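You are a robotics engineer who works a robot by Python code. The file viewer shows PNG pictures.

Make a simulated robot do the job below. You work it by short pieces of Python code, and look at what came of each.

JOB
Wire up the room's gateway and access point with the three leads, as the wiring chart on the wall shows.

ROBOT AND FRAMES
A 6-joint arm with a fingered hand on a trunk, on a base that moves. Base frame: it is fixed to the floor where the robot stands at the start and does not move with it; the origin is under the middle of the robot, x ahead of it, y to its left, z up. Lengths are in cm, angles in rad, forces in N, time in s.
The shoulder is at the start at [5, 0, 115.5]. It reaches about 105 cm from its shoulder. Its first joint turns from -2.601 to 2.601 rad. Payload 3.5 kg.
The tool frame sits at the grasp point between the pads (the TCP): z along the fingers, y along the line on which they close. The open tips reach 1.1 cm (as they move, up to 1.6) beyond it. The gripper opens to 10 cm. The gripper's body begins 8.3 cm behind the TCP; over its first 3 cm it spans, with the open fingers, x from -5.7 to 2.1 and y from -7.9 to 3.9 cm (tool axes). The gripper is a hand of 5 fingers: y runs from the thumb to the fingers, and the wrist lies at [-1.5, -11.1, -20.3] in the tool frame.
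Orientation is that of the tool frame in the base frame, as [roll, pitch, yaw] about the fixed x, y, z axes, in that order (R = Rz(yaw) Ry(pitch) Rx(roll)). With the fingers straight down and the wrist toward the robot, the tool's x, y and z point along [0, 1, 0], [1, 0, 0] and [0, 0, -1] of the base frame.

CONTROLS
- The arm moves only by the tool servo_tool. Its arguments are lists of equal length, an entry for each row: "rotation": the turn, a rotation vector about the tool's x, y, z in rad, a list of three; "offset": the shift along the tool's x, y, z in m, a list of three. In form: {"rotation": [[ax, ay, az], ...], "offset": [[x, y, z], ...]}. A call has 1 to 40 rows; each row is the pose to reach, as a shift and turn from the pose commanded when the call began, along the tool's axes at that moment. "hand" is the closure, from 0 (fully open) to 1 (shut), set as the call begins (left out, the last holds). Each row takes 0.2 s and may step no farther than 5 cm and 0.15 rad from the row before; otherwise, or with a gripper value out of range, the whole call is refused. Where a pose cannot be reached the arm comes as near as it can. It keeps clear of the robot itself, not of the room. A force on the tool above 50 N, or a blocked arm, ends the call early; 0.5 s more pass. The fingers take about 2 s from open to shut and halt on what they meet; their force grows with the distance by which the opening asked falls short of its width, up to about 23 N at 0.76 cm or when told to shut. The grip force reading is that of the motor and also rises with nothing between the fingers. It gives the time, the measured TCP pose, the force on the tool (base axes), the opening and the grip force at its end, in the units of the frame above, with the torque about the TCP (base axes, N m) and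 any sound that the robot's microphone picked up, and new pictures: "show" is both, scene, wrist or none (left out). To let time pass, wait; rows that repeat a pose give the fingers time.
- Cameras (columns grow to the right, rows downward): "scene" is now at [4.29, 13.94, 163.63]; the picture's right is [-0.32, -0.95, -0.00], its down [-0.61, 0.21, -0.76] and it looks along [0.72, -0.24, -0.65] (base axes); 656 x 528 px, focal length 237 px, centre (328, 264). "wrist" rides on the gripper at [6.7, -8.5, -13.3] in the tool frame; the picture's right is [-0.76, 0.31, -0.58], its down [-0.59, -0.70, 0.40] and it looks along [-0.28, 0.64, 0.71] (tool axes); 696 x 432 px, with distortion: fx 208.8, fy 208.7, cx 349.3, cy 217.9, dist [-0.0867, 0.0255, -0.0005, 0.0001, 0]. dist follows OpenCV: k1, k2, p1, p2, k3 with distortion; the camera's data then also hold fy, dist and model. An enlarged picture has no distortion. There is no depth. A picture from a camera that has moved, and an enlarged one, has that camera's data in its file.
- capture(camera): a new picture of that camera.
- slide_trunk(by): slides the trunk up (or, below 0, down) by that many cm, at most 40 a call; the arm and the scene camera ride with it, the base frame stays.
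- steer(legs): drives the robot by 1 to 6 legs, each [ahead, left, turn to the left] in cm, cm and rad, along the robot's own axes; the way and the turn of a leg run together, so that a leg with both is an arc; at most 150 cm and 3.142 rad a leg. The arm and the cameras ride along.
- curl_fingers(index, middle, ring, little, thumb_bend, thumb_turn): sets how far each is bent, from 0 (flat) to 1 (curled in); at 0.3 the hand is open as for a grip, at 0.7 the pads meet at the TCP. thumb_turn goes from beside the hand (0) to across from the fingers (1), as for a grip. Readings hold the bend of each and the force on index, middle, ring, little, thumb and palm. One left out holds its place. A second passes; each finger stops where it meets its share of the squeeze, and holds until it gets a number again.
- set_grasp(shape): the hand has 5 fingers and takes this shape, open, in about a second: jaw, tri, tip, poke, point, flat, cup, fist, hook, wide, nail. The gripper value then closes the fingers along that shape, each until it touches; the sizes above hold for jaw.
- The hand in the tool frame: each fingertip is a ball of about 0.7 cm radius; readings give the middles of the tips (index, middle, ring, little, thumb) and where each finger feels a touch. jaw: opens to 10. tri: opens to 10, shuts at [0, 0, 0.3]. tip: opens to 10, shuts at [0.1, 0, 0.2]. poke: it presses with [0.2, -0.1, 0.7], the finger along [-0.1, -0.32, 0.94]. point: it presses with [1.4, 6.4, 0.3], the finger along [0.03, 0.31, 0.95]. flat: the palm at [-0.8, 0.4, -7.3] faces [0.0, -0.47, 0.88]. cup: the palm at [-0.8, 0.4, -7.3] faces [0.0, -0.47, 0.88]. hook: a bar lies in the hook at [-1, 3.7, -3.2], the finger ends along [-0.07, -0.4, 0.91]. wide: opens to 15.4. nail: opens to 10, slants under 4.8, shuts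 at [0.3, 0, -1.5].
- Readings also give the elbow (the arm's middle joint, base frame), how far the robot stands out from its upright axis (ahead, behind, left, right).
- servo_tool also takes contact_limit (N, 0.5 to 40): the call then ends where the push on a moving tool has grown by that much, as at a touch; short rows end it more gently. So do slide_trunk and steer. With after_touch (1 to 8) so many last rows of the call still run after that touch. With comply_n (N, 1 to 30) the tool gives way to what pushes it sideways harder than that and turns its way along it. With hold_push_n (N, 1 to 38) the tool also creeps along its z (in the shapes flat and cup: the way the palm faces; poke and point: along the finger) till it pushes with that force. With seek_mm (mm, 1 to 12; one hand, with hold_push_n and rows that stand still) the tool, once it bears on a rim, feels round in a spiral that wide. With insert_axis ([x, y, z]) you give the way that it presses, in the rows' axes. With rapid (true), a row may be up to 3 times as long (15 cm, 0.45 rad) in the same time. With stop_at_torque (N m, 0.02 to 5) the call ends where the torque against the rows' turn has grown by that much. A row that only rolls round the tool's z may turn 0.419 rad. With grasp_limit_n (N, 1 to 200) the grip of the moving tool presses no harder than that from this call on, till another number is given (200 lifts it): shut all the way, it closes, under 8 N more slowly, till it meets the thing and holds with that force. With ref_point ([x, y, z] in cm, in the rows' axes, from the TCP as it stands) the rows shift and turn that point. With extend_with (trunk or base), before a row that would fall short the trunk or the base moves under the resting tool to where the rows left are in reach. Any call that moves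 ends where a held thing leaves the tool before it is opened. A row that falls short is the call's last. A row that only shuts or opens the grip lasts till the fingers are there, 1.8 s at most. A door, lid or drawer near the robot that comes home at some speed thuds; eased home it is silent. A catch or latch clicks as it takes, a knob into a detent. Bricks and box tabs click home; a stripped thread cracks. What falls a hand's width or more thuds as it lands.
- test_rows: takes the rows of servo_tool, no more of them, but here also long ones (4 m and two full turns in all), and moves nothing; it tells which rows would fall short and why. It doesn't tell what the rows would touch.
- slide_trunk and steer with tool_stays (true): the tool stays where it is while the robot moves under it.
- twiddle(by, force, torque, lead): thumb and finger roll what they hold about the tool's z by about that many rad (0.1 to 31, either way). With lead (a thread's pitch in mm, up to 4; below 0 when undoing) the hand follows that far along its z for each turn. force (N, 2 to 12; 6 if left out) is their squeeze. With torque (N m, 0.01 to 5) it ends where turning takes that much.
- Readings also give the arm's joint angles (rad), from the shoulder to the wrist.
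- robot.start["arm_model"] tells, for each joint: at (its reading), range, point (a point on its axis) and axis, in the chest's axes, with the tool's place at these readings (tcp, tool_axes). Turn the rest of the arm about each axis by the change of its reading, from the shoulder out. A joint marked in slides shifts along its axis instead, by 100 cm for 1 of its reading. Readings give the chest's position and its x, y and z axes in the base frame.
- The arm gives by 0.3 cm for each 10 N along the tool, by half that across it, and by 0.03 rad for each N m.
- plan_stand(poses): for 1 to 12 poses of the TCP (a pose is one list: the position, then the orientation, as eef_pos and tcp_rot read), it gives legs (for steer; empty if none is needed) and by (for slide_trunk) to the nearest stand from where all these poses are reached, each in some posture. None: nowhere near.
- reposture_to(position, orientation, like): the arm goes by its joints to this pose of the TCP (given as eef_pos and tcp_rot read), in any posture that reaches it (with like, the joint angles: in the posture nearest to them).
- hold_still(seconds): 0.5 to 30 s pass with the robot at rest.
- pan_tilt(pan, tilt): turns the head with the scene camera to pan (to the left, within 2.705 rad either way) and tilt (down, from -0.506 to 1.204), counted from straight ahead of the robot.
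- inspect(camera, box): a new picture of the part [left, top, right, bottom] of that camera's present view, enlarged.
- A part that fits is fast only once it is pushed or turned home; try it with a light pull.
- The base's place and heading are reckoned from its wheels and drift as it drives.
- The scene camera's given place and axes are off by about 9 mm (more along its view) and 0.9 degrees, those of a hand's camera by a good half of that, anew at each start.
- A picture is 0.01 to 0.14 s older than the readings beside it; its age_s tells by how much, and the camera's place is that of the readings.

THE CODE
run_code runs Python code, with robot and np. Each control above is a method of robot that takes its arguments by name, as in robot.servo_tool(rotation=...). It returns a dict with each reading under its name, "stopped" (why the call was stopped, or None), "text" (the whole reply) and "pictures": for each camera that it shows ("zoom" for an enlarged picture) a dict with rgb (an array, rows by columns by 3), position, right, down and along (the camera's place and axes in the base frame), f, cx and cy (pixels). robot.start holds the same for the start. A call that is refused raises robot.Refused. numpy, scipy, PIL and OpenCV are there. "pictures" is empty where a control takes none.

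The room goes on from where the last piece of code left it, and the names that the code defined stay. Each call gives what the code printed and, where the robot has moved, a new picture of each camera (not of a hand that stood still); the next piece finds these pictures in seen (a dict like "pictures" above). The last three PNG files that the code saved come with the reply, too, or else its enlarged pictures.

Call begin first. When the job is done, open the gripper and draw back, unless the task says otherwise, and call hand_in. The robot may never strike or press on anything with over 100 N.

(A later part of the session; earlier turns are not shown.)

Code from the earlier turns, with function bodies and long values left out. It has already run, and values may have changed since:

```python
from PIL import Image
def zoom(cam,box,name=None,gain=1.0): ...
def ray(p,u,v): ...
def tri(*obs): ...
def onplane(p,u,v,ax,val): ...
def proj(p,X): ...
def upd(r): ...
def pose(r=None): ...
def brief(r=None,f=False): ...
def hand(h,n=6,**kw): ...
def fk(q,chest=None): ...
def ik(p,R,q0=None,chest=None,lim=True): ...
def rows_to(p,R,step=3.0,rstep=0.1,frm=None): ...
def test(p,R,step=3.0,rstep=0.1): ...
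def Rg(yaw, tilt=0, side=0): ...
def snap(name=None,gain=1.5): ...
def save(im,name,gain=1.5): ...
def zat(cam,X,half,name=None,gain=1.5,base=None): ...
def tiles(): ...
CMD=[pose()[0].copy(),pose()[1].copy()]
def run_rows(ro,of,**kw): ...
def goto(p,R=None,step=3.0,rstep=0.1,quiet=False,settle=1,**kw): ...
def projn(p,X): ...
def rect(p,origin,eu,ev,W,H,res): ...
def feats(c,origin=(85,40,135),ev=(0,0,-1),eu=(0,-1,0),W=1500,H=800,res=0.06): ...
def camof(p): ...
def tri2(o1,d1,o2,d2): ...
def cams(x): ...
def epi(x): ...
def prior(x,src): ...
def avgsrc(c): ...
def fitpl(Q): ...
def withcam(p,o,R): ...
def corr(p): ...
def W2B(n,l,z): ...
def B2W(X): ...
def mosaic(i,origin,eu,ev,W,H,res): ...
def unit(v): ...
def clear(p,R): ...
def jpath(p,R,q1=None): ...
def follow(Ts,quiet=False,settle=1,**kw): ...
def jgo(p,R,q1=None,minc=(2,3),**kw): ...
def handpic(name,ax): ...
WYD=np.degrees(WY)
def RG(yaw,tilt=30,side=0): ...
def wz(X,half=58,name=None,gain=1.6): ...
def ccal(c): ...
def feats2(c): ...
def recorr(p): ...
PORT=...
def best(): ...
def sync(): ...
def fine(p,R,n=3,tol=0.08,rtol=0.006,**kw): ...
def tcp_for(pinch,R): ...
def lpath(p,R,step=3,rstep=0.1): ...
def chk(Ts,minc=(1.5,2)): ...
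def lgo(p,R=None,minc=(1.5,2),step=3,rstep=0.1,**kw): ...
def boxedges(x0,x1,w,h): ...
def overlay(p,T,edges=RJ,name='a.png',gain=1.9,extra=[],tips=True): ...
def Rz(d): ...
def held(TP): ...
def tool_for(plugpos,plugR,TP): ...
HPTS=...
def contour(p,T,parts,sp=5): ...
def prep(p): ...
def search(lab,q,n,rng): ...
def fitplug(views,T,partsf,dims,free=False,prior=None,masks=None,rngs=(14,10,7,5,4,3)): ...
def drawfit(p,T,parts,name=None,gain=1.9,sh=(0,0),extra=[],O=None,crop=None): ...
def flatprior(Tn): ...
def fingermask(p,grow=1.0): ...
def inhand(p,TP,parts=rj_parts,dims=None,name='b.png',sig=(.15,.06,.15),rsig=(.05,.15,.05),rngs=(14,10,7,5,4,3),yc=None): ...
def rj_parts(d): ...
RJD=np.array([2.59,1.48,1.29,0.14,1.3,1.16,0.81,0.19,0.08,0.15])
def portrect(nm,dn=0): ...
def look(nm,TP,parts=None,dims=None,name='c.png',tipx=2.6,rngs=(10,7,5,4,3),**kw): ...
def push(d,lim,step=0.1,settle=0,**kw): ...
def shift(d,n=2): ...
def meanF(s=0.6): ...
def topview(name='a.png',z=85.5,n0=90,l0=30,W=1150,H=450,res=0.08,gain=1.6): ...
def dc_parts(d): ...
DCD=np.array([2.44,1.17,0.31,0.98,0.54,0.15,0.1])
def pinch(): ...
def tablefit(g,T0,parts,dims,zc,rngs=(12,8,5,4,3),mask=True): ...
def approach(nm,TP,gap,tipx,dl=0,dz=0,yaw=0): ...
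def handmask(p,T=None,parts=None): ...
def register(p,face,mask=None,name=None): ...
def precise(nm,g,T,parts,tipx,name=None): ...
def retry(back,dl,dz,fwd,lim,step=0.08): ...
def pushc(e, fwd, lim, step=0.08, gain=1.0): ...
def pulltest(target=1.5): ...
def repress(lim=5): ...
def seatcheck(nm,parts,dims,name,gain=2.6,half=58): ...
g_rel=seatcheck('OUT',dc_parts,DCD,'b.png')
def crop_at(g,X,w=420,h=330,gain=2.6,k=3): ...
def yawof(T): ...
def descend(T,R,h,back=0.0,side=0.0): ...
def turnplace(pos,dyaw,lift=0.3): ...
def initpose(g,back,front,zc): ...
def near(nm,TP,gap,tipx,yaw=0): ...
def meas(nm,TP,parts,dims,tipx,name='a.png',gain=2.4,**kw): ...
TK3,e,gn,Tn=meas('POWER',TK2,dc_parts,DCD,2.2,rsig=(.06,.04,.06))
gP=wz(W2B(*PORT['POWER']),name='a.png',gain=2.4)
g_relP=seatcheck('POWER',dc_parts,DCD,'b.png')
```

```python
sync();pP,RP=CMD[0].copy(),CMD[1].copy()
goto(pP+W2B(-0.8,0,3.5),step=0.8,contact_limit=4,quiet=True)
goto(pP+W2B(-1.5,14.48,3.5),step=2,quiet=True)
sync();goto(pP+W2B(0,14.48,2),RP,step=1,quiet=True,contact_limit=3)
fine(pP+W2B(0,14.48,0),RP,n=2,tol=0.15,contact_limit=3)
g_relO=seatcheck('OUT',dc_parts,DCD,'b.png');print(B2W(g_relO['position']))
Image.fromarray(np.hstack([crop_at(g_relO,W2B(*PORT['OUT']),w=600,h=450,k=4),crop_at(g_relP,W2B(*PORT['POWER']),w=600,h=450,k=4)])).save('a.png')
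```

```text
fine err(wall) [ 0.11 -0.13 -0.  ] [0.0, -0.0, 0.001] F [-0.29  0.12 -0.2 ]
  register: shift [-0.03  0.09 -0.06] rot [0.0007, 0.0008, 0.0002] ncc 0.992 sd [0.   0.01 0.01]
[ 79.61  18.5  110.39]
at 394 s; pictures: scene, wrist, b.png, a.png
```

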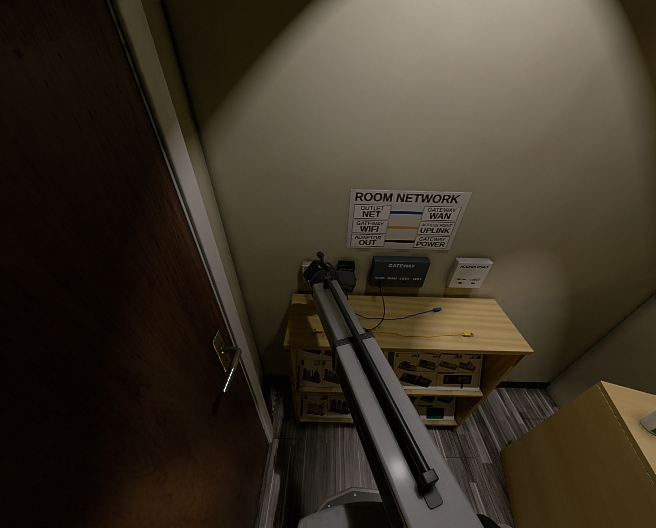

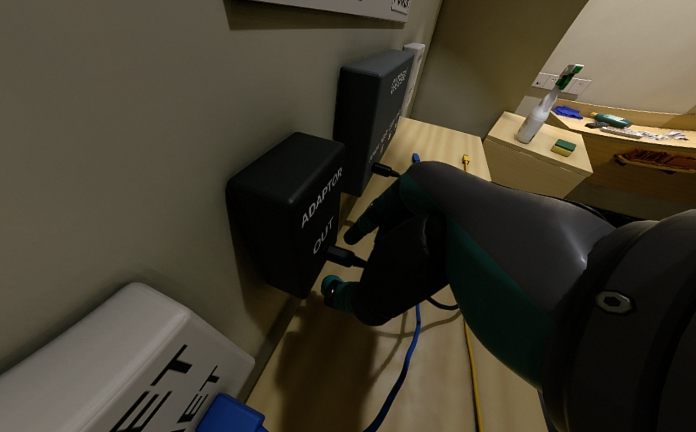

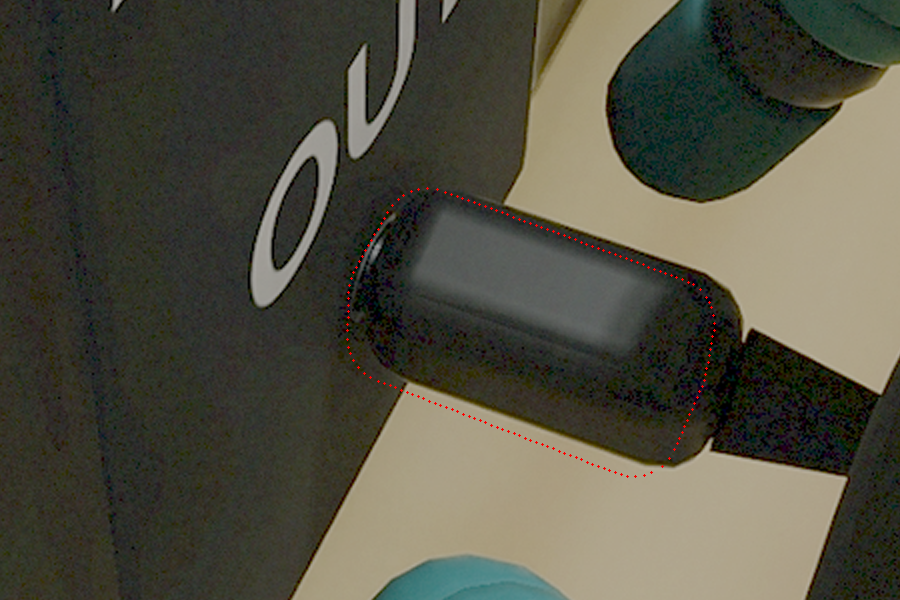

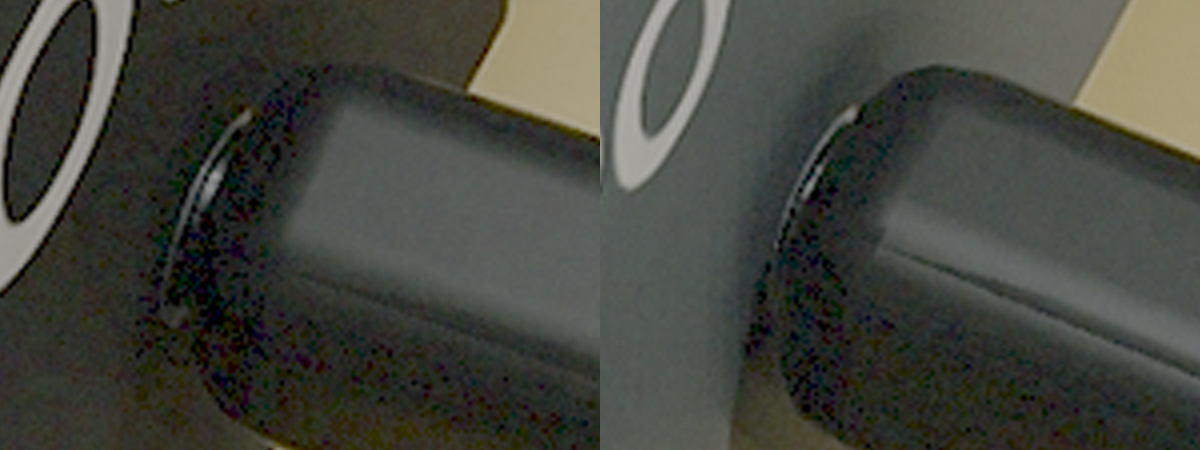

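```python
fine(tcp_for(W2B(82.1,9.4,96.0),RG(0,30)),RG(0,30),n=2,tol=0.12,contact_limit=3)
r=hand(1.0,10,grasp_limit_n=17);sync();print(meanF(),pinch());brief(f=True)
g=seatcheck('OUT',dc_parts,DCD,'a.png')
r=push((0.8,0,0),12,step=0.06);print(meanF())
g=seatcheck('OUT',dc_parts,DCD,'b.png')
```

```text
fine err(wall) [-0.21  0.02 -0.02] [0.002, 0.002, 0.002] F [0.23 0.49 0.9 ]
[-3.28  1.09  0.09] [81.72  9.37 95.93]
t 399.8 pos [80.63 14.89 96.14] rot [-3.14, -0.521, 0.067] F [-3.6  1.7 -0.1] open 0.96 grip 17.1 stop None
  tips [[0.46, 1.33, 0.36], [-0.82, -1.56, -4.89], [-2.31, -1.88, -5.52], [-3.18, -1.68, -6.34], [0.13, -0.86, 0.21]] ff [12.2, 0.0, 0.0, 0.0, 14.2, 0.1] bend [0.65, 1.0, 1.0, 1.0, 0.68, 1.0]
  register: shift [-0.    0.08 -0.05] rot [-0.0, 0.0009, 0.0004] ncc 0.991 sd [0.   0.01 0.01]
push: pinch [81.77  9.34 95.91] F [-8.45  3.98  0.4 ] grip 17.1 stop stopped in row 14: the force on the tool changed by as much as was asked; the commanded pose now lies on the row's line, as far along as the tool got []
[-7.44  3.38 -0.1 ]
  register: shift [-0.04  0.08 -0.03] rot [0.0006, -0.0002, 0.0008] ncc 0.991 sd [0.   0.01 0.01]
at 404 s; pictures: scene, wrist, a.png, b.png
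```

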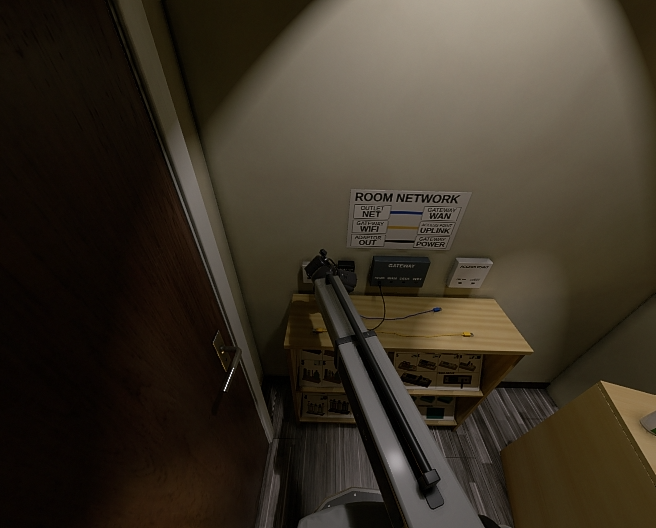

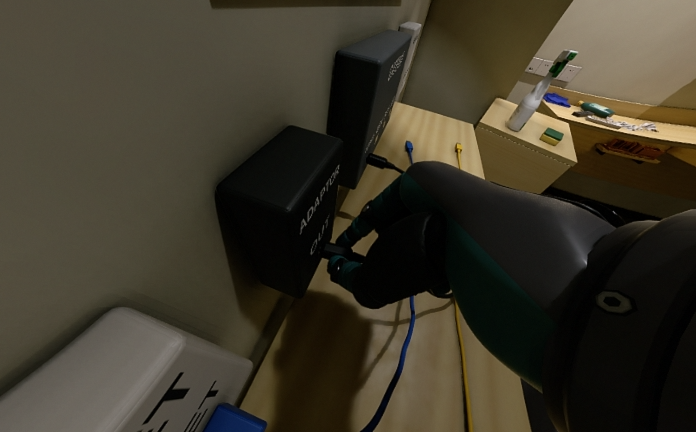

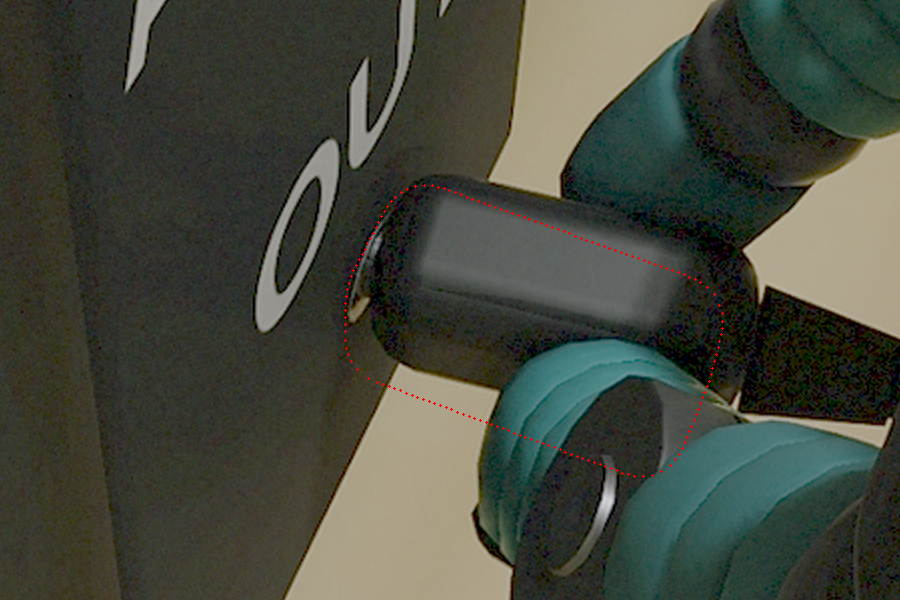

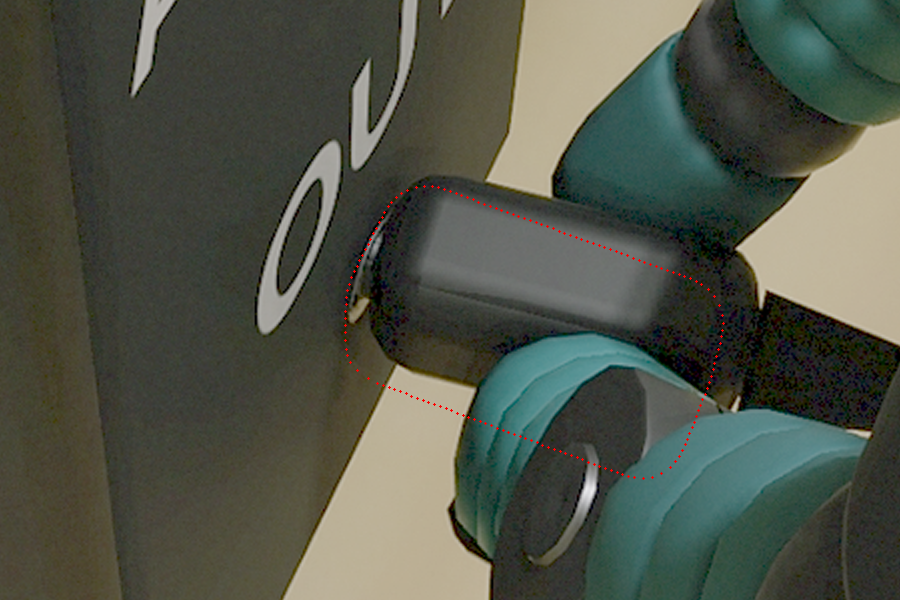

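```python
shift((-0.1,0.4,0.08),5);print(meanF())
g=seatcheck('OUT',dc_parts,DCD,'a.png')
r=push((0.8,0,0),11,step=0.06);print(meanF())
g=seatcheck('OUT',dc_parts,DCD,'b.png')
```

```text
shift: pinch [81.8   9.59 96.07] F [-6.27  0.73 -0.4 ] grip 17.0
[-5.64  1.09  0.05]
  register: shift [-0.07  0.08 -0.13] rot [0.0012, 0.002, -0.0005] ncc 0.989 sd [0.   0.01 0.01]
push: pinch [82.33  9.7  96.04] F [-15.82   0.27  -0.7 ] grip 16.6 stop None []
[-15.56   0.44  -0.25]
  register: shift [-0.07  0.03 -0.08] rot [0.0012, 0.0013, 0.0007] ncc 0.988 sd [0.   0.01 0.01]
at 410 s; pictures: scene, wrist, a.png, b.png
```

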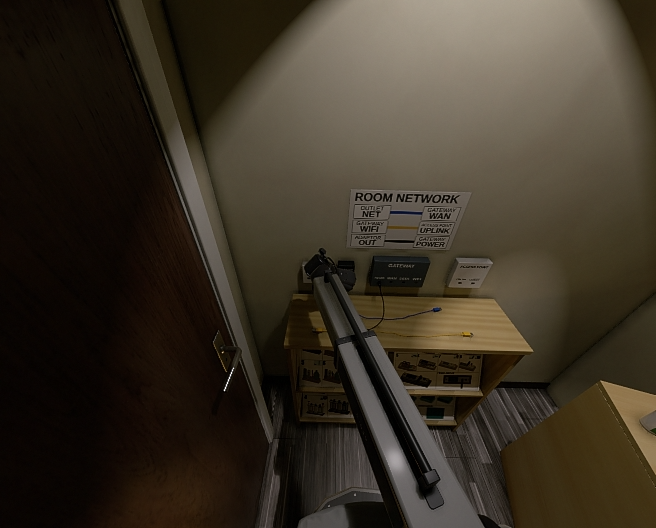

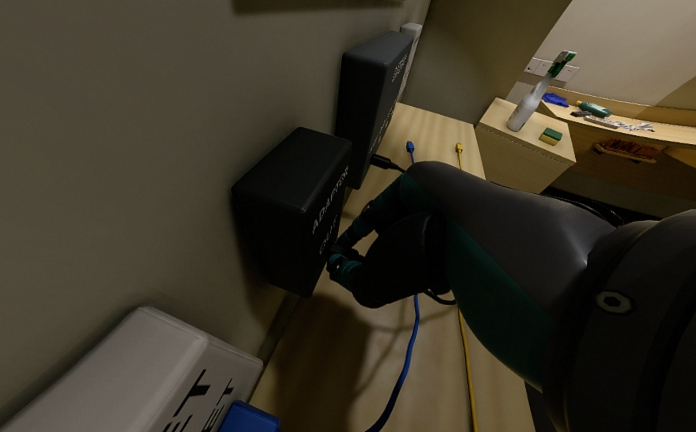

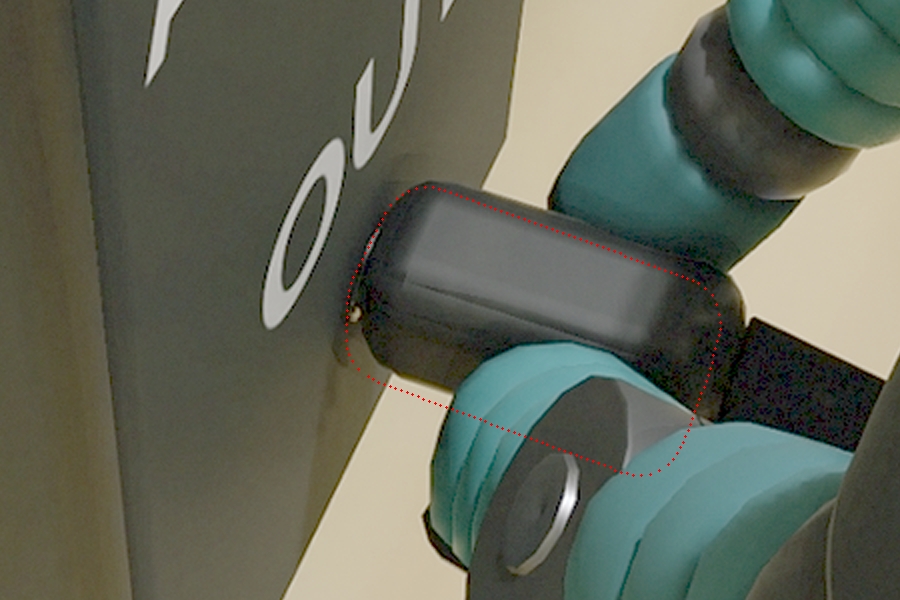

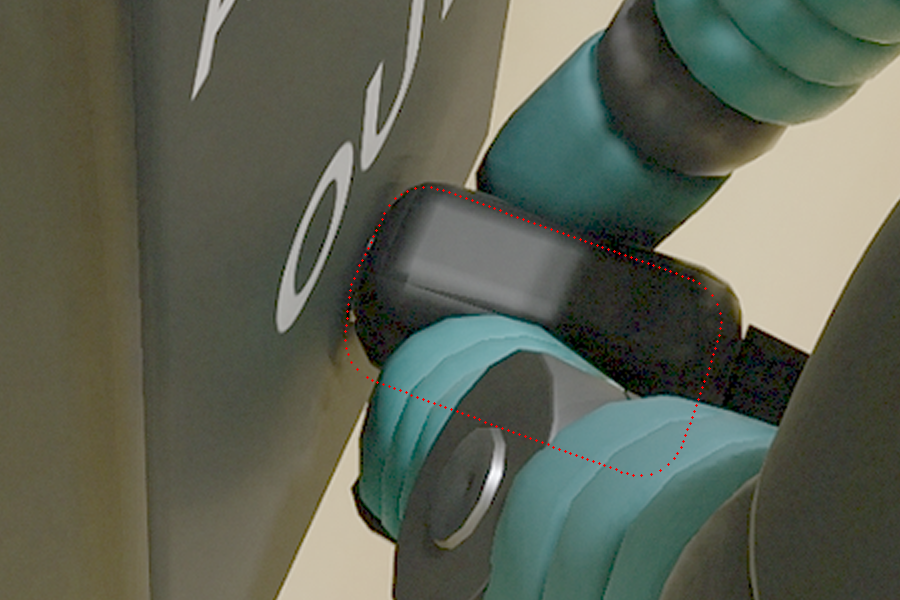

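```python
shift((-0.45,0,0),4);print(meanF())
r=hand(0.68,8);brief(f=True);sync()
g_relO=seatcheck('OUT',dc_parts,DCD,'b.png')
goto(CMD[0]+W2B(-1,0,3),step=0.7,contact_limit=4,quiet=True)
goto(CMD[0]+W2B(-7,-1,4.5),step=2,quiet=True)
lgo(W2B(72,-12,105),RG(40,30))
lgo(W2B(75,-36,93),RG(100,0,-1.5))
BR=W2B(78.1,-30.9,85.72)
g=wz(BR);Tb=tablefit(g,(BR,Rz(-77+WYD)),rj_parts,RJD,85.72,rngs=(20,14,10,7,5,4,3));drawfit(g,Tb,rj_parts(RJD),'a.png',crop=(900,600),gain=2.0)
z=zat('scene',W2B(74,-15,88),110,'c.png',1.5)
```

```text
shift: pinch [82.16  9.78 95.96] F [-6.2   0.22  0.1 ] grip 16.9
[-5.43  0.62  0.13]
t 414.9 pos [81.06 15.31 96.13] rot [-3.138, -0.519, 0.066] F [0.3 0.3 0.1] open 2.85 grip 0.0 stop None
  tips [[-0.01, 2.37, 0.4], [-0.84, -1.17, -3.22], [-2.27, -1.65, -4.16], [-3.34, -1.59, -4.89], [0.0, -2.35, 0.32]] ff [0.0, 0.0, 0.0, 0.0, 0.1, 0.1] bend [0.55, 0.91, 0.94, 0.96, 0.57, 1.0]
  register: shift [-0.08 -0.03 -0.01] rot [0.0011, 0.0023, 0.0005] ncc 0.989 sd [0.   0.01 0.01]
clear wall/table [ 9.09 18.46] ik 0.0 [ 0.14  1.69  0.    0.04 -0.07 -0.89  0.87]
t 420.5 pos [ 72.58  -6.93 104.64] rot [-3.137, -0.525, 0.764] F [0.1 0.3 0.4] open 2.81 grip 0.1 stop None
   err [-0.07  0.16 -0.36] [0.004, 0.002, 0.0] q [0.133, 1.684, 0.0, 0.045, -0.079, -0.883, 0.878]
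clear wall/table [4.86 7.24] ik 0.0 [ 0.52  1.54  0.    0.23  0.51 -1.07 -0.91]
t 423.6 pos [ 77.32 -31.    92.89] rot [3.111, 0.001, 1.813] F [-0.3 -0.1 -0.5] open 2.81 grip 0.0 stop None
   err [ 0.05 -0.17 -0.11] [0.0, -0.005, -0.0] q [0.522, 1.534, 0.0, 0.229, 0.515, -1.07, -0.909]
plug [ 77.82 -30.85  85.71] [  0.     0.   -75.87] med 0.04
at 424 s; pictures: scene, wrist, b.png, a.png, c.png
```

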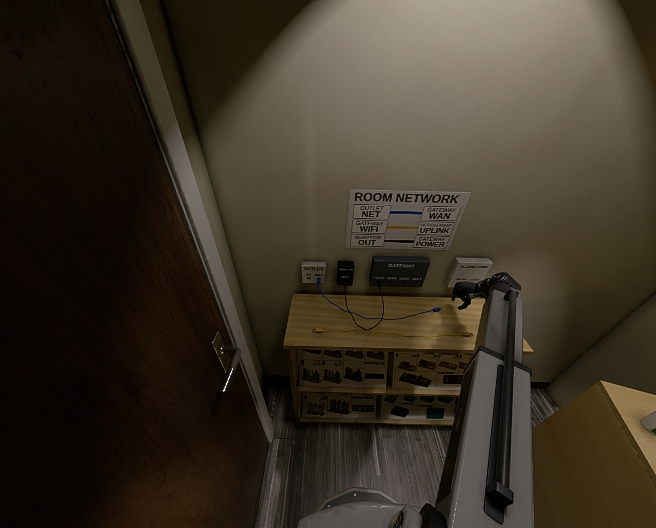

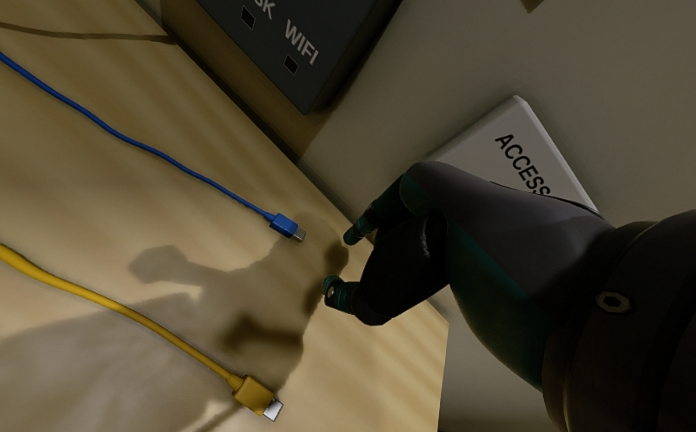

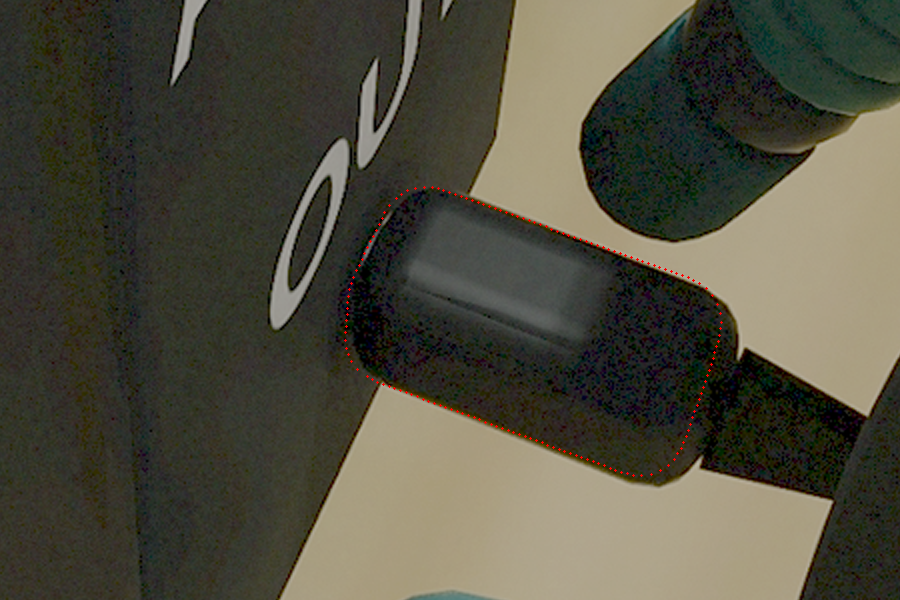

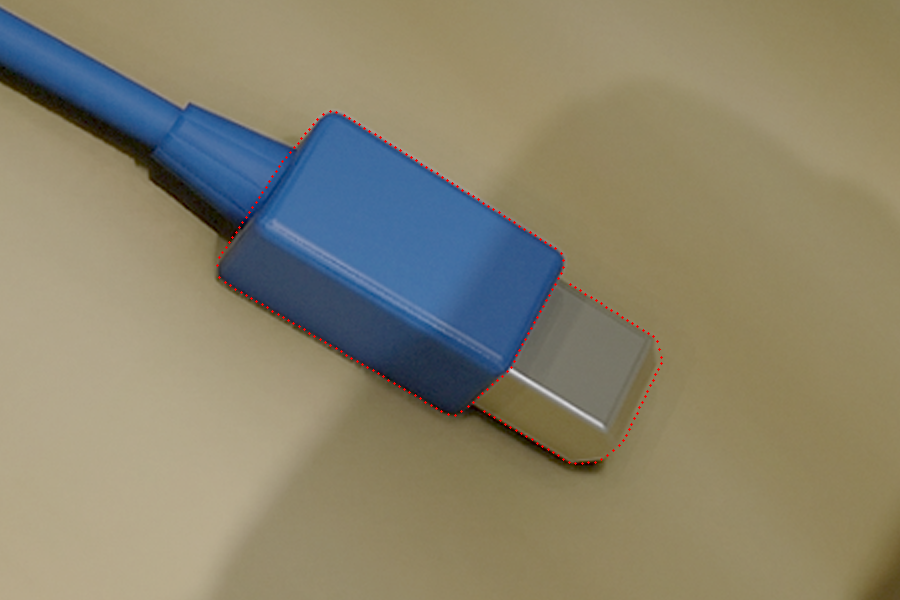

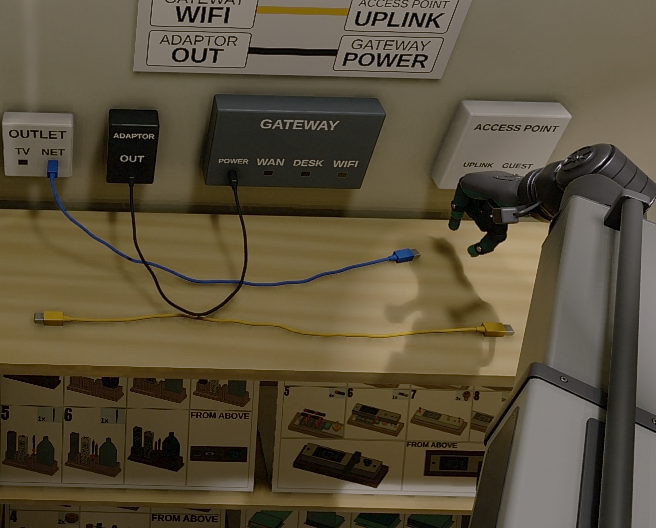

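```python
R=RG(yawof(Tb)+180,0,-1.0);print(clear(tcp_for(Tb[0],R),R))
descend(Tb,R,0.73,side=0.0)
r=hand(1.0,10,grasp_limit_n=8);brief(f=True);print(r.get('touch'))
g=wz(BR,name='a.png',gain=2.0)
r=turnplace((71.3,-26.5),55);brief(f=True)
z=zat('scene',W2B(74,-15,88),110,'c.png',1.5)
```

```text
(np.float64(1.673484756291836), np.float64(0.2714676046372517))
fine err(wall) [ 0.03 -0.06  0.16] [0.007, -0.0, -0.004] F [-0.14 -0.59  0.5 ]
push: pinch [ 77.77 -30.83  85.96] F [-0.37  0.43  0.5 ] grip 0.0 stop stopped in row 15: the force on the tool changed by as much as was asked; the commanded pose now lies on the row's line, as far along as the tool got []
target [ 77.82 -30.85  86.  ] [0.0, 0.0, 0.0, 0.1, 0.4, 0.1] [None, None, None, None, [0.43, -2.4, 1.23]]
t 434.7 pos [ 79.57 -25.52  86.27] rot [3.121, -0.006, 1.883] F [ 0.3 -0.1  0.6] open 1.75 grip 8.4 stop None
  tips [[0.06, 1.52, 0.27], [-0.82, -1.59, -4.78], [-2.26, -2.02, -5.34], [-3.23, -1.8, -6.15], [-0.04, -1.01, 0.16]] ff [7.1, 0.1, 0.0, 0.0, 7.0, 0.1] bend [0.64, 1.0, 1.0, 1.0, 0.67, 1.0]
[[0.04, 1.08, 0.29], None, None, None, [-0.01, -0.46, 0.28]]
clear wall/table [1.73 0.81] ik 0.0 [ 0.46  1.45  0.    0.26  0.66 -1.58 -1.77]
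t 438.9 pos [ 72.88 -21.64  86.64] rot [3.127, -0.011, 2.844] F [ 0.   1.  -0.5] open 1.65 grip 7.9 stop None
   err [-0.1  -0.02  0.08] [-0.004, 0.006, 0.002] q [0.464, 1.454, 0.0, 0.265, 0.649, -1.587, -1.766]
push: pinch [ 71.2  -26.54  85.93] F [-0.29  0.22  0.2 ] grip 7.9 stop stopped in row 8: the force on the tool changed by as much as was asked; the commanded pose now lies on the row's line, as far along as the tool got []
t 441.1 pos [ 72.85 -21.62  86.21] rot [3.126, -0.013, 2.844] F [-0.3  0.2  0.2] open 1.66 grip 7.9 stop stopped in row 8: the force on the tool changed by as much as was asked; the commanded pose now lies on the row's line, as far along as the tool got
  tips [[0.06, 1.52, 0.27], [-0.77, -1.63, -4.88], [-2.29, -1.96, -5.33], [-3.23, -1.8, -6.15], [0.17, -1.04, 0.29]] ff [7.5, 0.1, 0.1, 0.0, 7.4, 0.1] bend [0.64, 1.0, 1.0, 1.0, 0.67, 1.0]
at 441 s; pictures: scene, wrist, a.png, c.png
```

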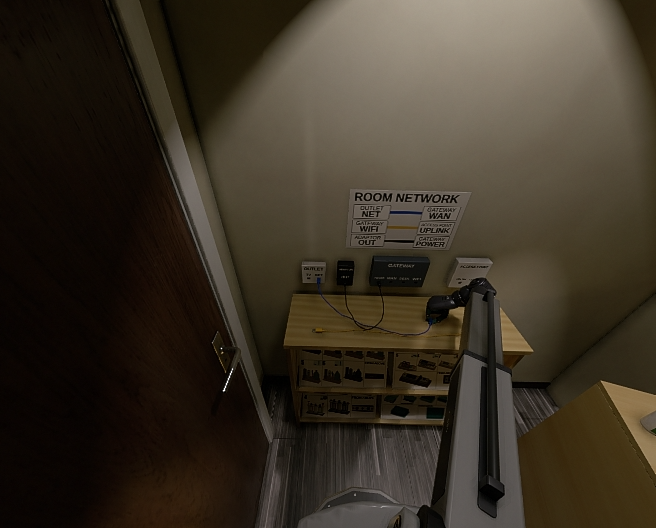

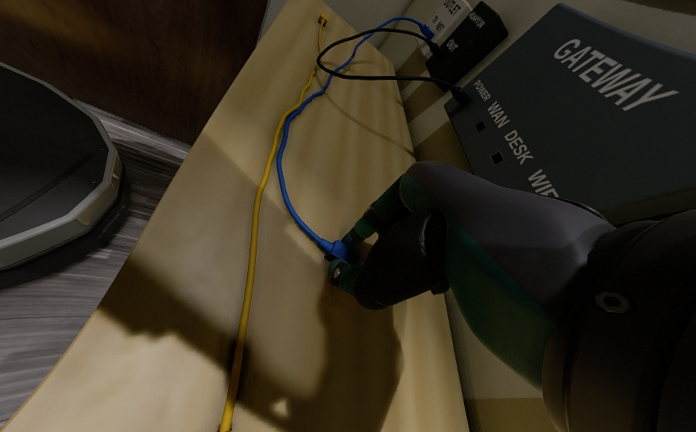

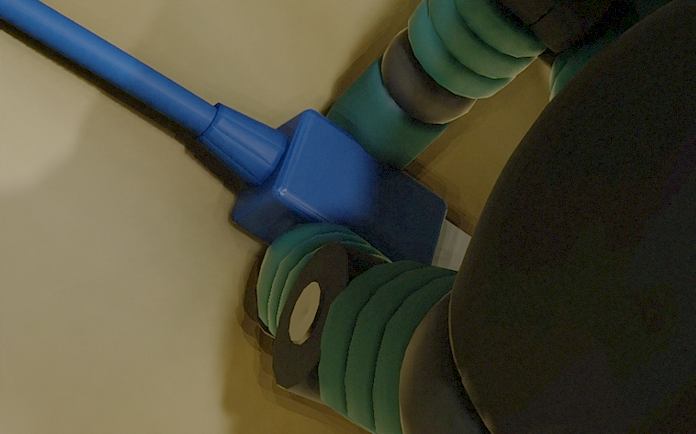

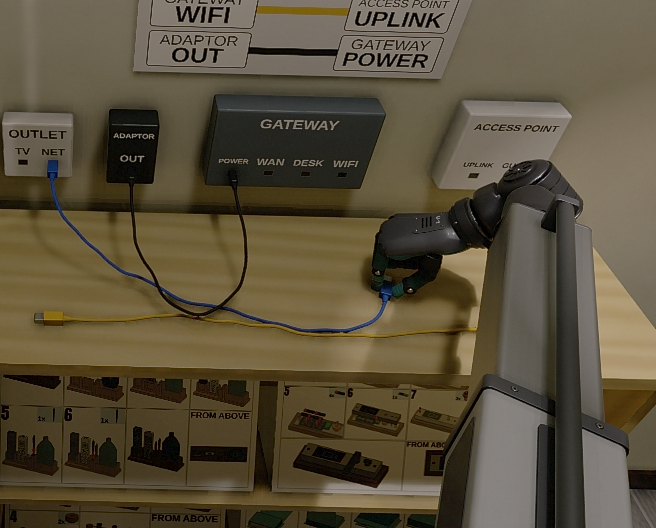

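```python
r=hand(0.66,7);sync();goto(CMD[0]+[0,0,3.5],step=1,quiet=True)
lgo(W2B(70,-30,96),RG(95,10))
lgo(W2B(70,-27,97),RG(30,25))
lgo(W2B(68,-26,93),RG(-30,30))
BR=W2B(71.3,-26.8,85.72)
g=wz(BR,name='a.png',gain=1.8)
```

```text
clear wall/table [6.16 4.38] ik 0.0 [ 0.51  1.57  0.    0.17  0.55 -1.18 -0.72]
t 448.2 pos [ 71.89 -25.1   96.16] rot [3.14, -0.18, 1.723] F [0.1 0.5 0.5] open 3.69 grip 0.2 stop None
   err [0.02 0.08 0.16] [0.006, -0.001, -0.003] q [0.511, 1.574, 0.0, 0.171, 0.552, -1.176, -0.716]
clear wall/table [ 9.83 10.51] ik 0.0 [ 0.34  1.56  0.    0.07 -0.12 -0.8   0.84]
t 451.0 pos [ 71.66 -22.13  96.84] rot [3.133, -0.437, 0.595] F [ 0.2 -0.3  0. ] open 3.69 grip 0.0 stop None
   err [-0.01  0.06 -0.16] [-0.006, -0.005, -0.0] q [0.339, 1.553, 0.0, 0.073, -0.127, -0.796, 0.84]
clear wall/table [10.08  7.34] ik 0.0 [ 0.11  1.48  0.    0.12 -0.81 -1.33  2.24]
t 453.6 pos [ 69.39 -21.32  92.9 ] rot [3.138, -0.524, -0.453] F [-0.3  0.2 -0.1] open 3.69 grip 0.0 stop None
   err [-0.22  0.01 -0.1 ] [-0.003, 0.001, 0.001] q [0.106, 1.475, 0.0, 0.117, -0.81, -1.333, 2.238]
at 454 s; pictures: scene, wrist, a.png
```

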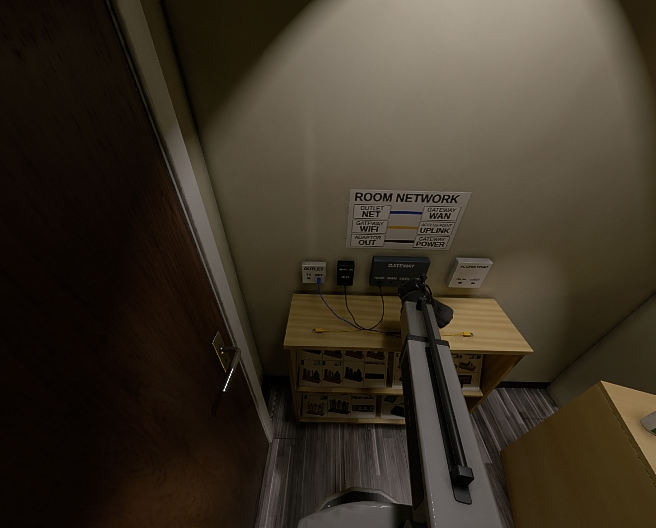

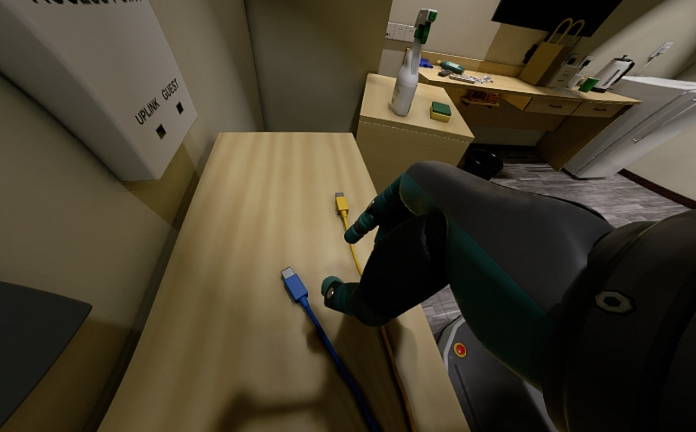

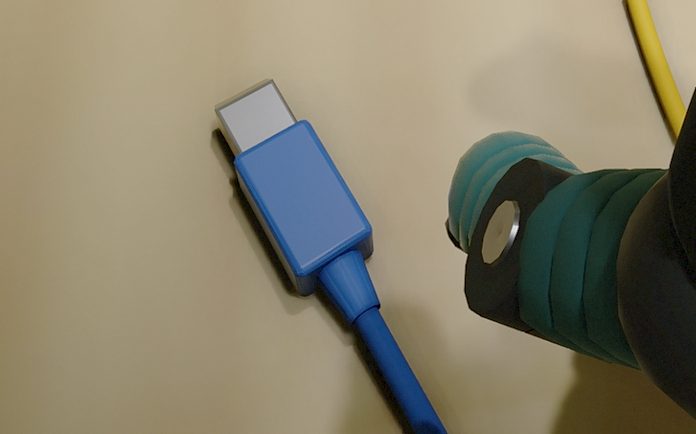

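```python
a,b,R_=initpose(g,(332,252),(272,141),86.36)
Tb=tablefit(g,((a+b)/2-[0,0,0.64],R_),rj_parts,RJD,85.72,rngs=(10,7,5,4,3));drawfit(g,Tb,rj_parts(RJD),'a.png',crop=(900,600),gain=1.8)
Rk=RG(yawof(Tb),30,-0.5);p=tcp_for(Tb[0]+[0,0,.4],Rk);print(clear(p,Rk),ik(p,Rk,q0=[0,1.5,0,.2,-.8,-1.4,2.3]))
print(B2W(p+Rk@[-1.5,-11.1,-20.3]),B2W(p+Rk@[7,-8.5,-13.8]))
```

```text
plug [ 72.18 -26.99  85.72] [ -0.     0.03 -65.14] med 0.02
(np.float64(-0.4892978176851699), np.float64(0.671666162238509)) (array([ 0.09,  1.4 ,  0.  ,  0.26, -0.75, -1.74,  2.73]), 9.733339872768775e-12)
[ 77.49 -11.7  103.08] [ 79.58 -22.42 101.73]
at 454 s; pictures: a.png
```

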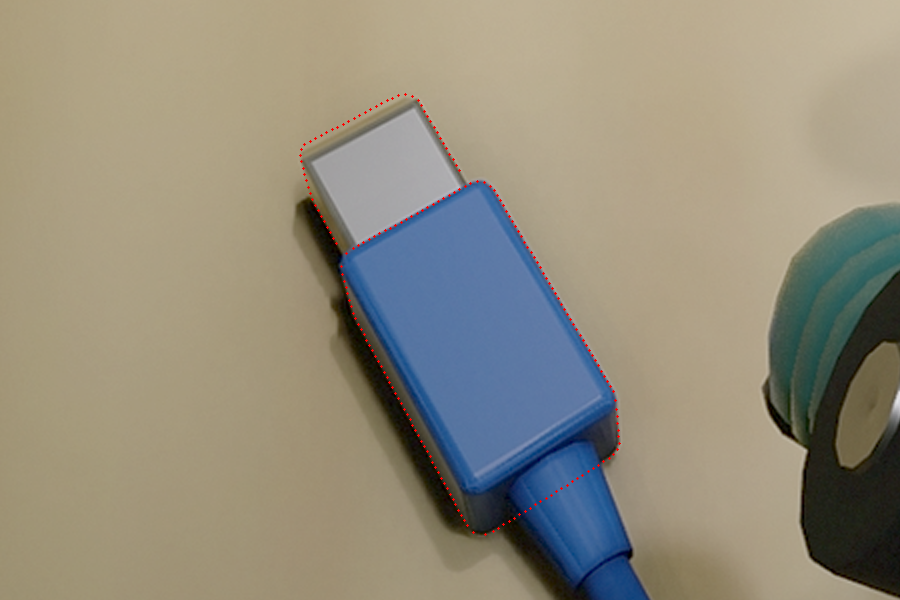

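```python
HPTS[7,3]=5.2
Rk=RG(-60.5,30,-0.5);KP=Tb[0]-Tb[1]@[0.2,0,0];KP[2]=86.0
hand(0.72,3)
lgo(tcp_for(KP+W2B(-2,0,5),Rk),Rk)
lgo(tcp_for(KP+W2B(0,0,1.8),Rk),Rk,minc=(0.8,1),step=1,contact_limit=4)
g=wz(Tb[0]);Tb2=tablefit(g,Tb,rj_parts,RJD,85.72,rngs=(10,7,5,4,3))
Tb=((Tb[0]+2*Tb2[0])/3,Tb2[1]);KP=Tb[0]-Tb[1]@[0.2,0,0]-Rk@[0,0.15,0];KP[2]=86.0
fine(tcp_for(KP+[0,0,1.2],Rk),Rk,n=2,tol=0.13,contact_limit=3)
r=push((0,0,-1.6),4,step=0.1);print('target',B2W(KP),r['finger forces'],r.get('touch'))
g=wz(Tb[0],name='a.png',gain=2.0)
r=hand(1.0,12,grasp_limit_n=8);brief(f=True);print(r.get('touch'))
sync();TP=(CMD[1].T@(Tb[0]-CMD[0]),CMD[1].T@Tb[1]);print(TP[0])
r=goto(CMD[0]+W2B(-0.3,0,1.5),step=0.25);brief(f=True);print(r.get('touch'))
TP=(np.array([TP[0][0],0.25,TP[0][2]]),TP[1])
g=wz(held(TP)[0]);TP,T=inhand(g,TP,parts=rj_parts,dims=RJD,name='b.png',rsig=(.06,.06,.12),rngs=(16,12,8,5,4,3))
```

```text
clear wall/table [4.5  5.55] ik 0.0 [ 0.09  1.46  0.    0.22 -0.77 -1.72  2.63]
t 457.0 pos [ 71.69 -21.76  91.27] rot [3.137, -0.522, -0.985] F [ 0.3 -0.1 -0.5] open 3.08 grip 0.0 stop None
   err [0.04 0.07 0.04] [0.004, -0.003, 0.001] q [0.089, 1.466, 0.0, 0.225, -0.768, -1.724, 2.63]
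clear wall/table [2.5  2.35] ik 0.0 [ 0.08  1.42  0.    0.25 -0.77 -1.7   2.66]
t 458.9 pos [ 73.47 -21.84  87.9 ] rot [3.126, -0.52, -0.982] F [-0.1  0.7  0.2] open 3.08 grip 0.0 stop None
   err [-0.17 -0.15 -0.13] [0.0, 0.006, -0.002] q [0.086, 1.422, 0.0, 0.248, -0.77, -1.7, 2.655]
plug [ 72.21 -27.05  85.71] [  0.     0.03 -64.63] med 0.47
fine err(wall) [ 0.02 -0.04 -0.07] [0.002, -0.002, -0.0] F [-0.05 -0.7   0.3 ]
push: pinch [ 72.52 -26.68  86.01] F [1.24 0.52 1.4 ] grip 0.1 stop stopped in row 15: the force on the tool changed by as much as was asked; the commanded pose now lies on the row's line, as far along as the tool got []
target [ 72.24 -26.77  86.  ] [0.0, 0.0, 0.0, 0.0, 1.4, 0.0] [None, None, None, None, [-0.52, -2.3, 1.07]]
t 467.8 pos [ 73.92 -21.48  86.25] rot [3.137, -0.524, -0.988] F [-0.5 -0.4  0. ] open 1.8 grip 4.2 stop None
  tips [[0.14, 1.6, 0.33], [-0.72, -1.53, -4.22], [-2.32, -1.87, -4.95], [-3.18, -1.67, -5.8], [0.1, -1.08, 0.28]] ff [3.1, 0.0, 0.1, 0.0, 3.7, 0.0] bend [0.63, 0.97, 0.99, 1.0, 0.66, 1.0]
[[0.12, 1.03, 0.29], None, None, None, [-0.01, -0.56, 0.45]]
[0.05 0.44 0.62]
t 469.5 pos [ 73.59 -21.56  87.69] rot [3.137, -0.524, -0.986] F [-0.3 -0.3 -0.9] open 1.91 grip 4.0 stop None
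   err [-0.16 -0.01 -0.03] [0.001, -0.001, 0.001] q [0.082, 1.417, 0.0, 0.248, -0.764, -1.693, 2.667]
t 469.5 pos [ 73.59 -21.56  87.69] rot [3.137, -0.524, -0.986] F [-0.3 -0.3 -0.9] open 1.91 grip 4.0 stop None
  tips [[0.14, 1.6, 0.33], [-0.72, -1.53, -4.22], [-2.32, -1.87, -4.95], [-3.18, -1.67, -5.8], [0.1, -1.08, 0.28]] ff [2.6, 0.1, 0.0, 0.0, 2.6, 0.0] bend [0.64, 0.97, 0.99, 1.0, 0.67, 1.0]
[[0.04, 0.92, 0.29], None, None, None, [0.04, -0.51, 0.37]]
plug in tool [0.08 0.37 0.71] rel. to level grasp (roll,pitch,yaw) [ 1.43 -0.36 -4.32] n 105 med 0.25 sd [0.02 0.02 0.05 0.98 1.56 0.45]
  wall frame: centre [ 71.87 -27.1   87.  ] rpy [  1.18  -0.38 -64.83]
at 470 s; pictures: scene, wrist, a.png, b.png
```

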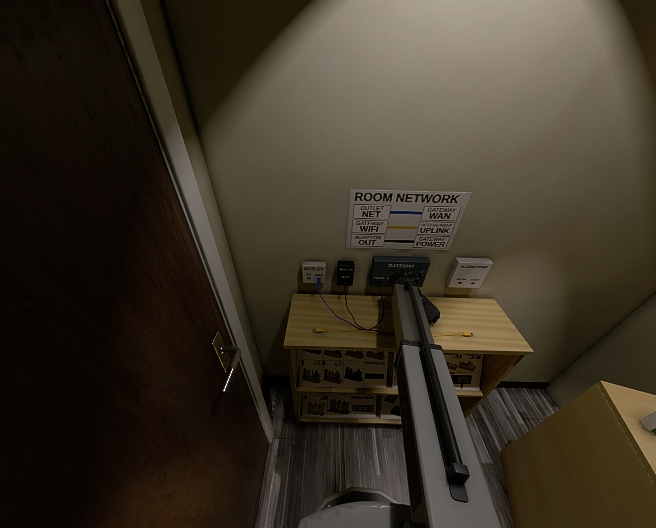

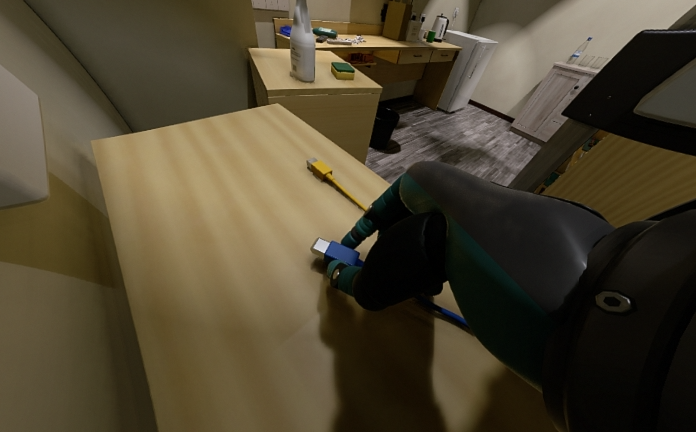

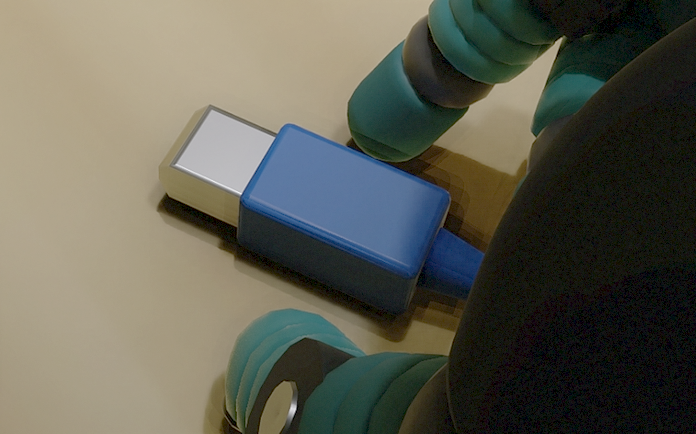

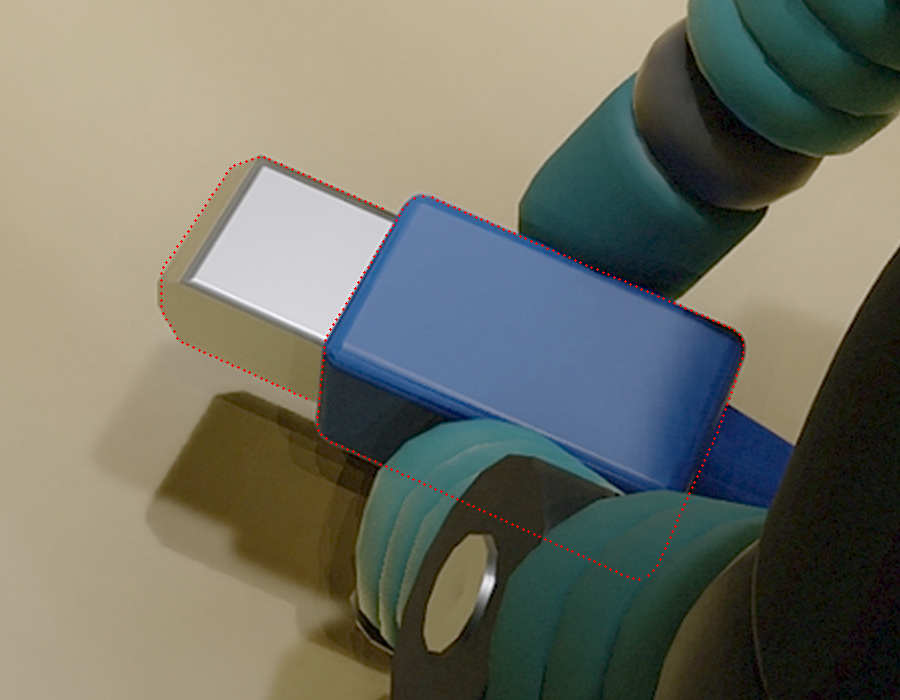

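```python
r=hand(1.0,6,grasp_limit_n=16);brief(f=True)
r=lgo(W2B(72.5,-25,93),RG(-45,30),minc=(0.5,0.5),step=1.0,rstep=0.05)
if not r['stopped']: r=lgo(W2B(77,-17,97),RG(-12,30),step=1.2,rstep=0.05)
if not r['stopped']:
    p,R=tool_for(W2B(78.5,-10.41,95.97),Rz(WYD),TP);r=lgo(p,R,step=1.0,rstep=0.05)
brief(f=True);print(r.get('touch'))
TP1,T,g=look('WAN',TP,name='a.png',rsig=(.1,.1,.1),rngs=(16,12,8,5,4,3))
z=zat('scene',W2B(74,-15,88),110,'b.png',1.5)
```

```text
t 470.8 pos [ 73.6  -21.55  87.69] rot [3.137, -0.524, -0.986] F [0.8 0.9 0.2] open 1.62 grip 6.8 stop None
  tips [[0.11, 1.48, 0.31], [-0.88, -1.51, -4.92], [-2.32, -1.91, -5.53], [-3.15, -1.74, -6.19], [0.16, -0.96, 0.34]] ff [5.7, 0.0, 0.0, 0.0, 5.7, 0.0] bend [0.64, 1.0, 1.0, 1.0, 0.67, 1.0]
clear wall/table [2.72 2.81] ik 0.0 [ 0.06  1.49  0.    0.2  -0.8  -1.56  2.44]
t 472.4 pos [ 73.94 -19.91  92.89] rot [3.133, -0.521, -0.715] F [-0.4 -1.3 -0.4] open 1.62 grip 7.6 stop None
   err [-0.09  0.11 -0.11] [-0.004, 0.007, -0.002] q [0.059, 1.487, 0.0, 0.202, -0.808, -1.571, 2.442]
clear wall/table [3.45 7.63] ik 0.0 [-0.01  1.54  0.    0.15 -0.76 -1.24  2.05]
t 476.2 pos [ 77.91 -11.88  96.96] rot [-3.141, -0.527, -0.146] F [ 0.  -0.4 -0.8] open 0.91 grip 7.0 stop None
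   err [-0.07 -0.14 -0.04] [0.0, -0.003, -0.004] q [-0.01, 1.545, 0.0, 0.152, -0.766, -1.243, 2.049]
clear wall/table [ 3.92 10.82] ik 0.0 [-0.08  1.53  0.    0.13 -0.73 -1.1   1.88]
t 478.4 pos [78.62 -4.76 96.79] rot [3.115, -0.521, 0.164] F [ 0.3 -1.3 -0.2] open 1.56 grip 6.9 stop None
   err [ 0.06 -0.02  0.25] [0.002, -0.005, 0.008] q [-0.08, 1.536, 0.0, 0.129, -0.726, -1.091, 1.871]
t 478.4 pos [78.62 -4.76 96.79] rot [3.115, -0.521, 0.164] F [ 0.3 -1.3 -0.2] open 1.56 grip 6.9 stop None
  tips [[0.07, 1.53, 0.32], [-0.88, -1.51, -4.92], [-2.32, -1.91, -5.53], [-3.15, -1.74, -6.19], [0.11, -1.08, 0.34]] ff [5.8, 0.0, 0.0, 0.0, 5.7, 0.0] bend [0.64, 1.0, 1.0, 1.0, 0.68, 1.0]
[[0.13, 1.02, 0.27], None, None, None, [0.07, -0.46, 0.25]]
plug in tool [0.11 0.32 0.74] rel. to level grasp (roll,pitch,yaw) [ 1.62 -2.02 -3.31] n 106 med 0.03 sd [0.01 0.03 0.04 1.84 0.69 0.45]
  wall frame: centre [ 78.66 -10.32  96.17] rpy [ 0.21 -1.91  1.44]
  nose tip - port [-2.52  0.15  0.28]
at 478 s; pictures: scene, wrist, a.png, b.png
```

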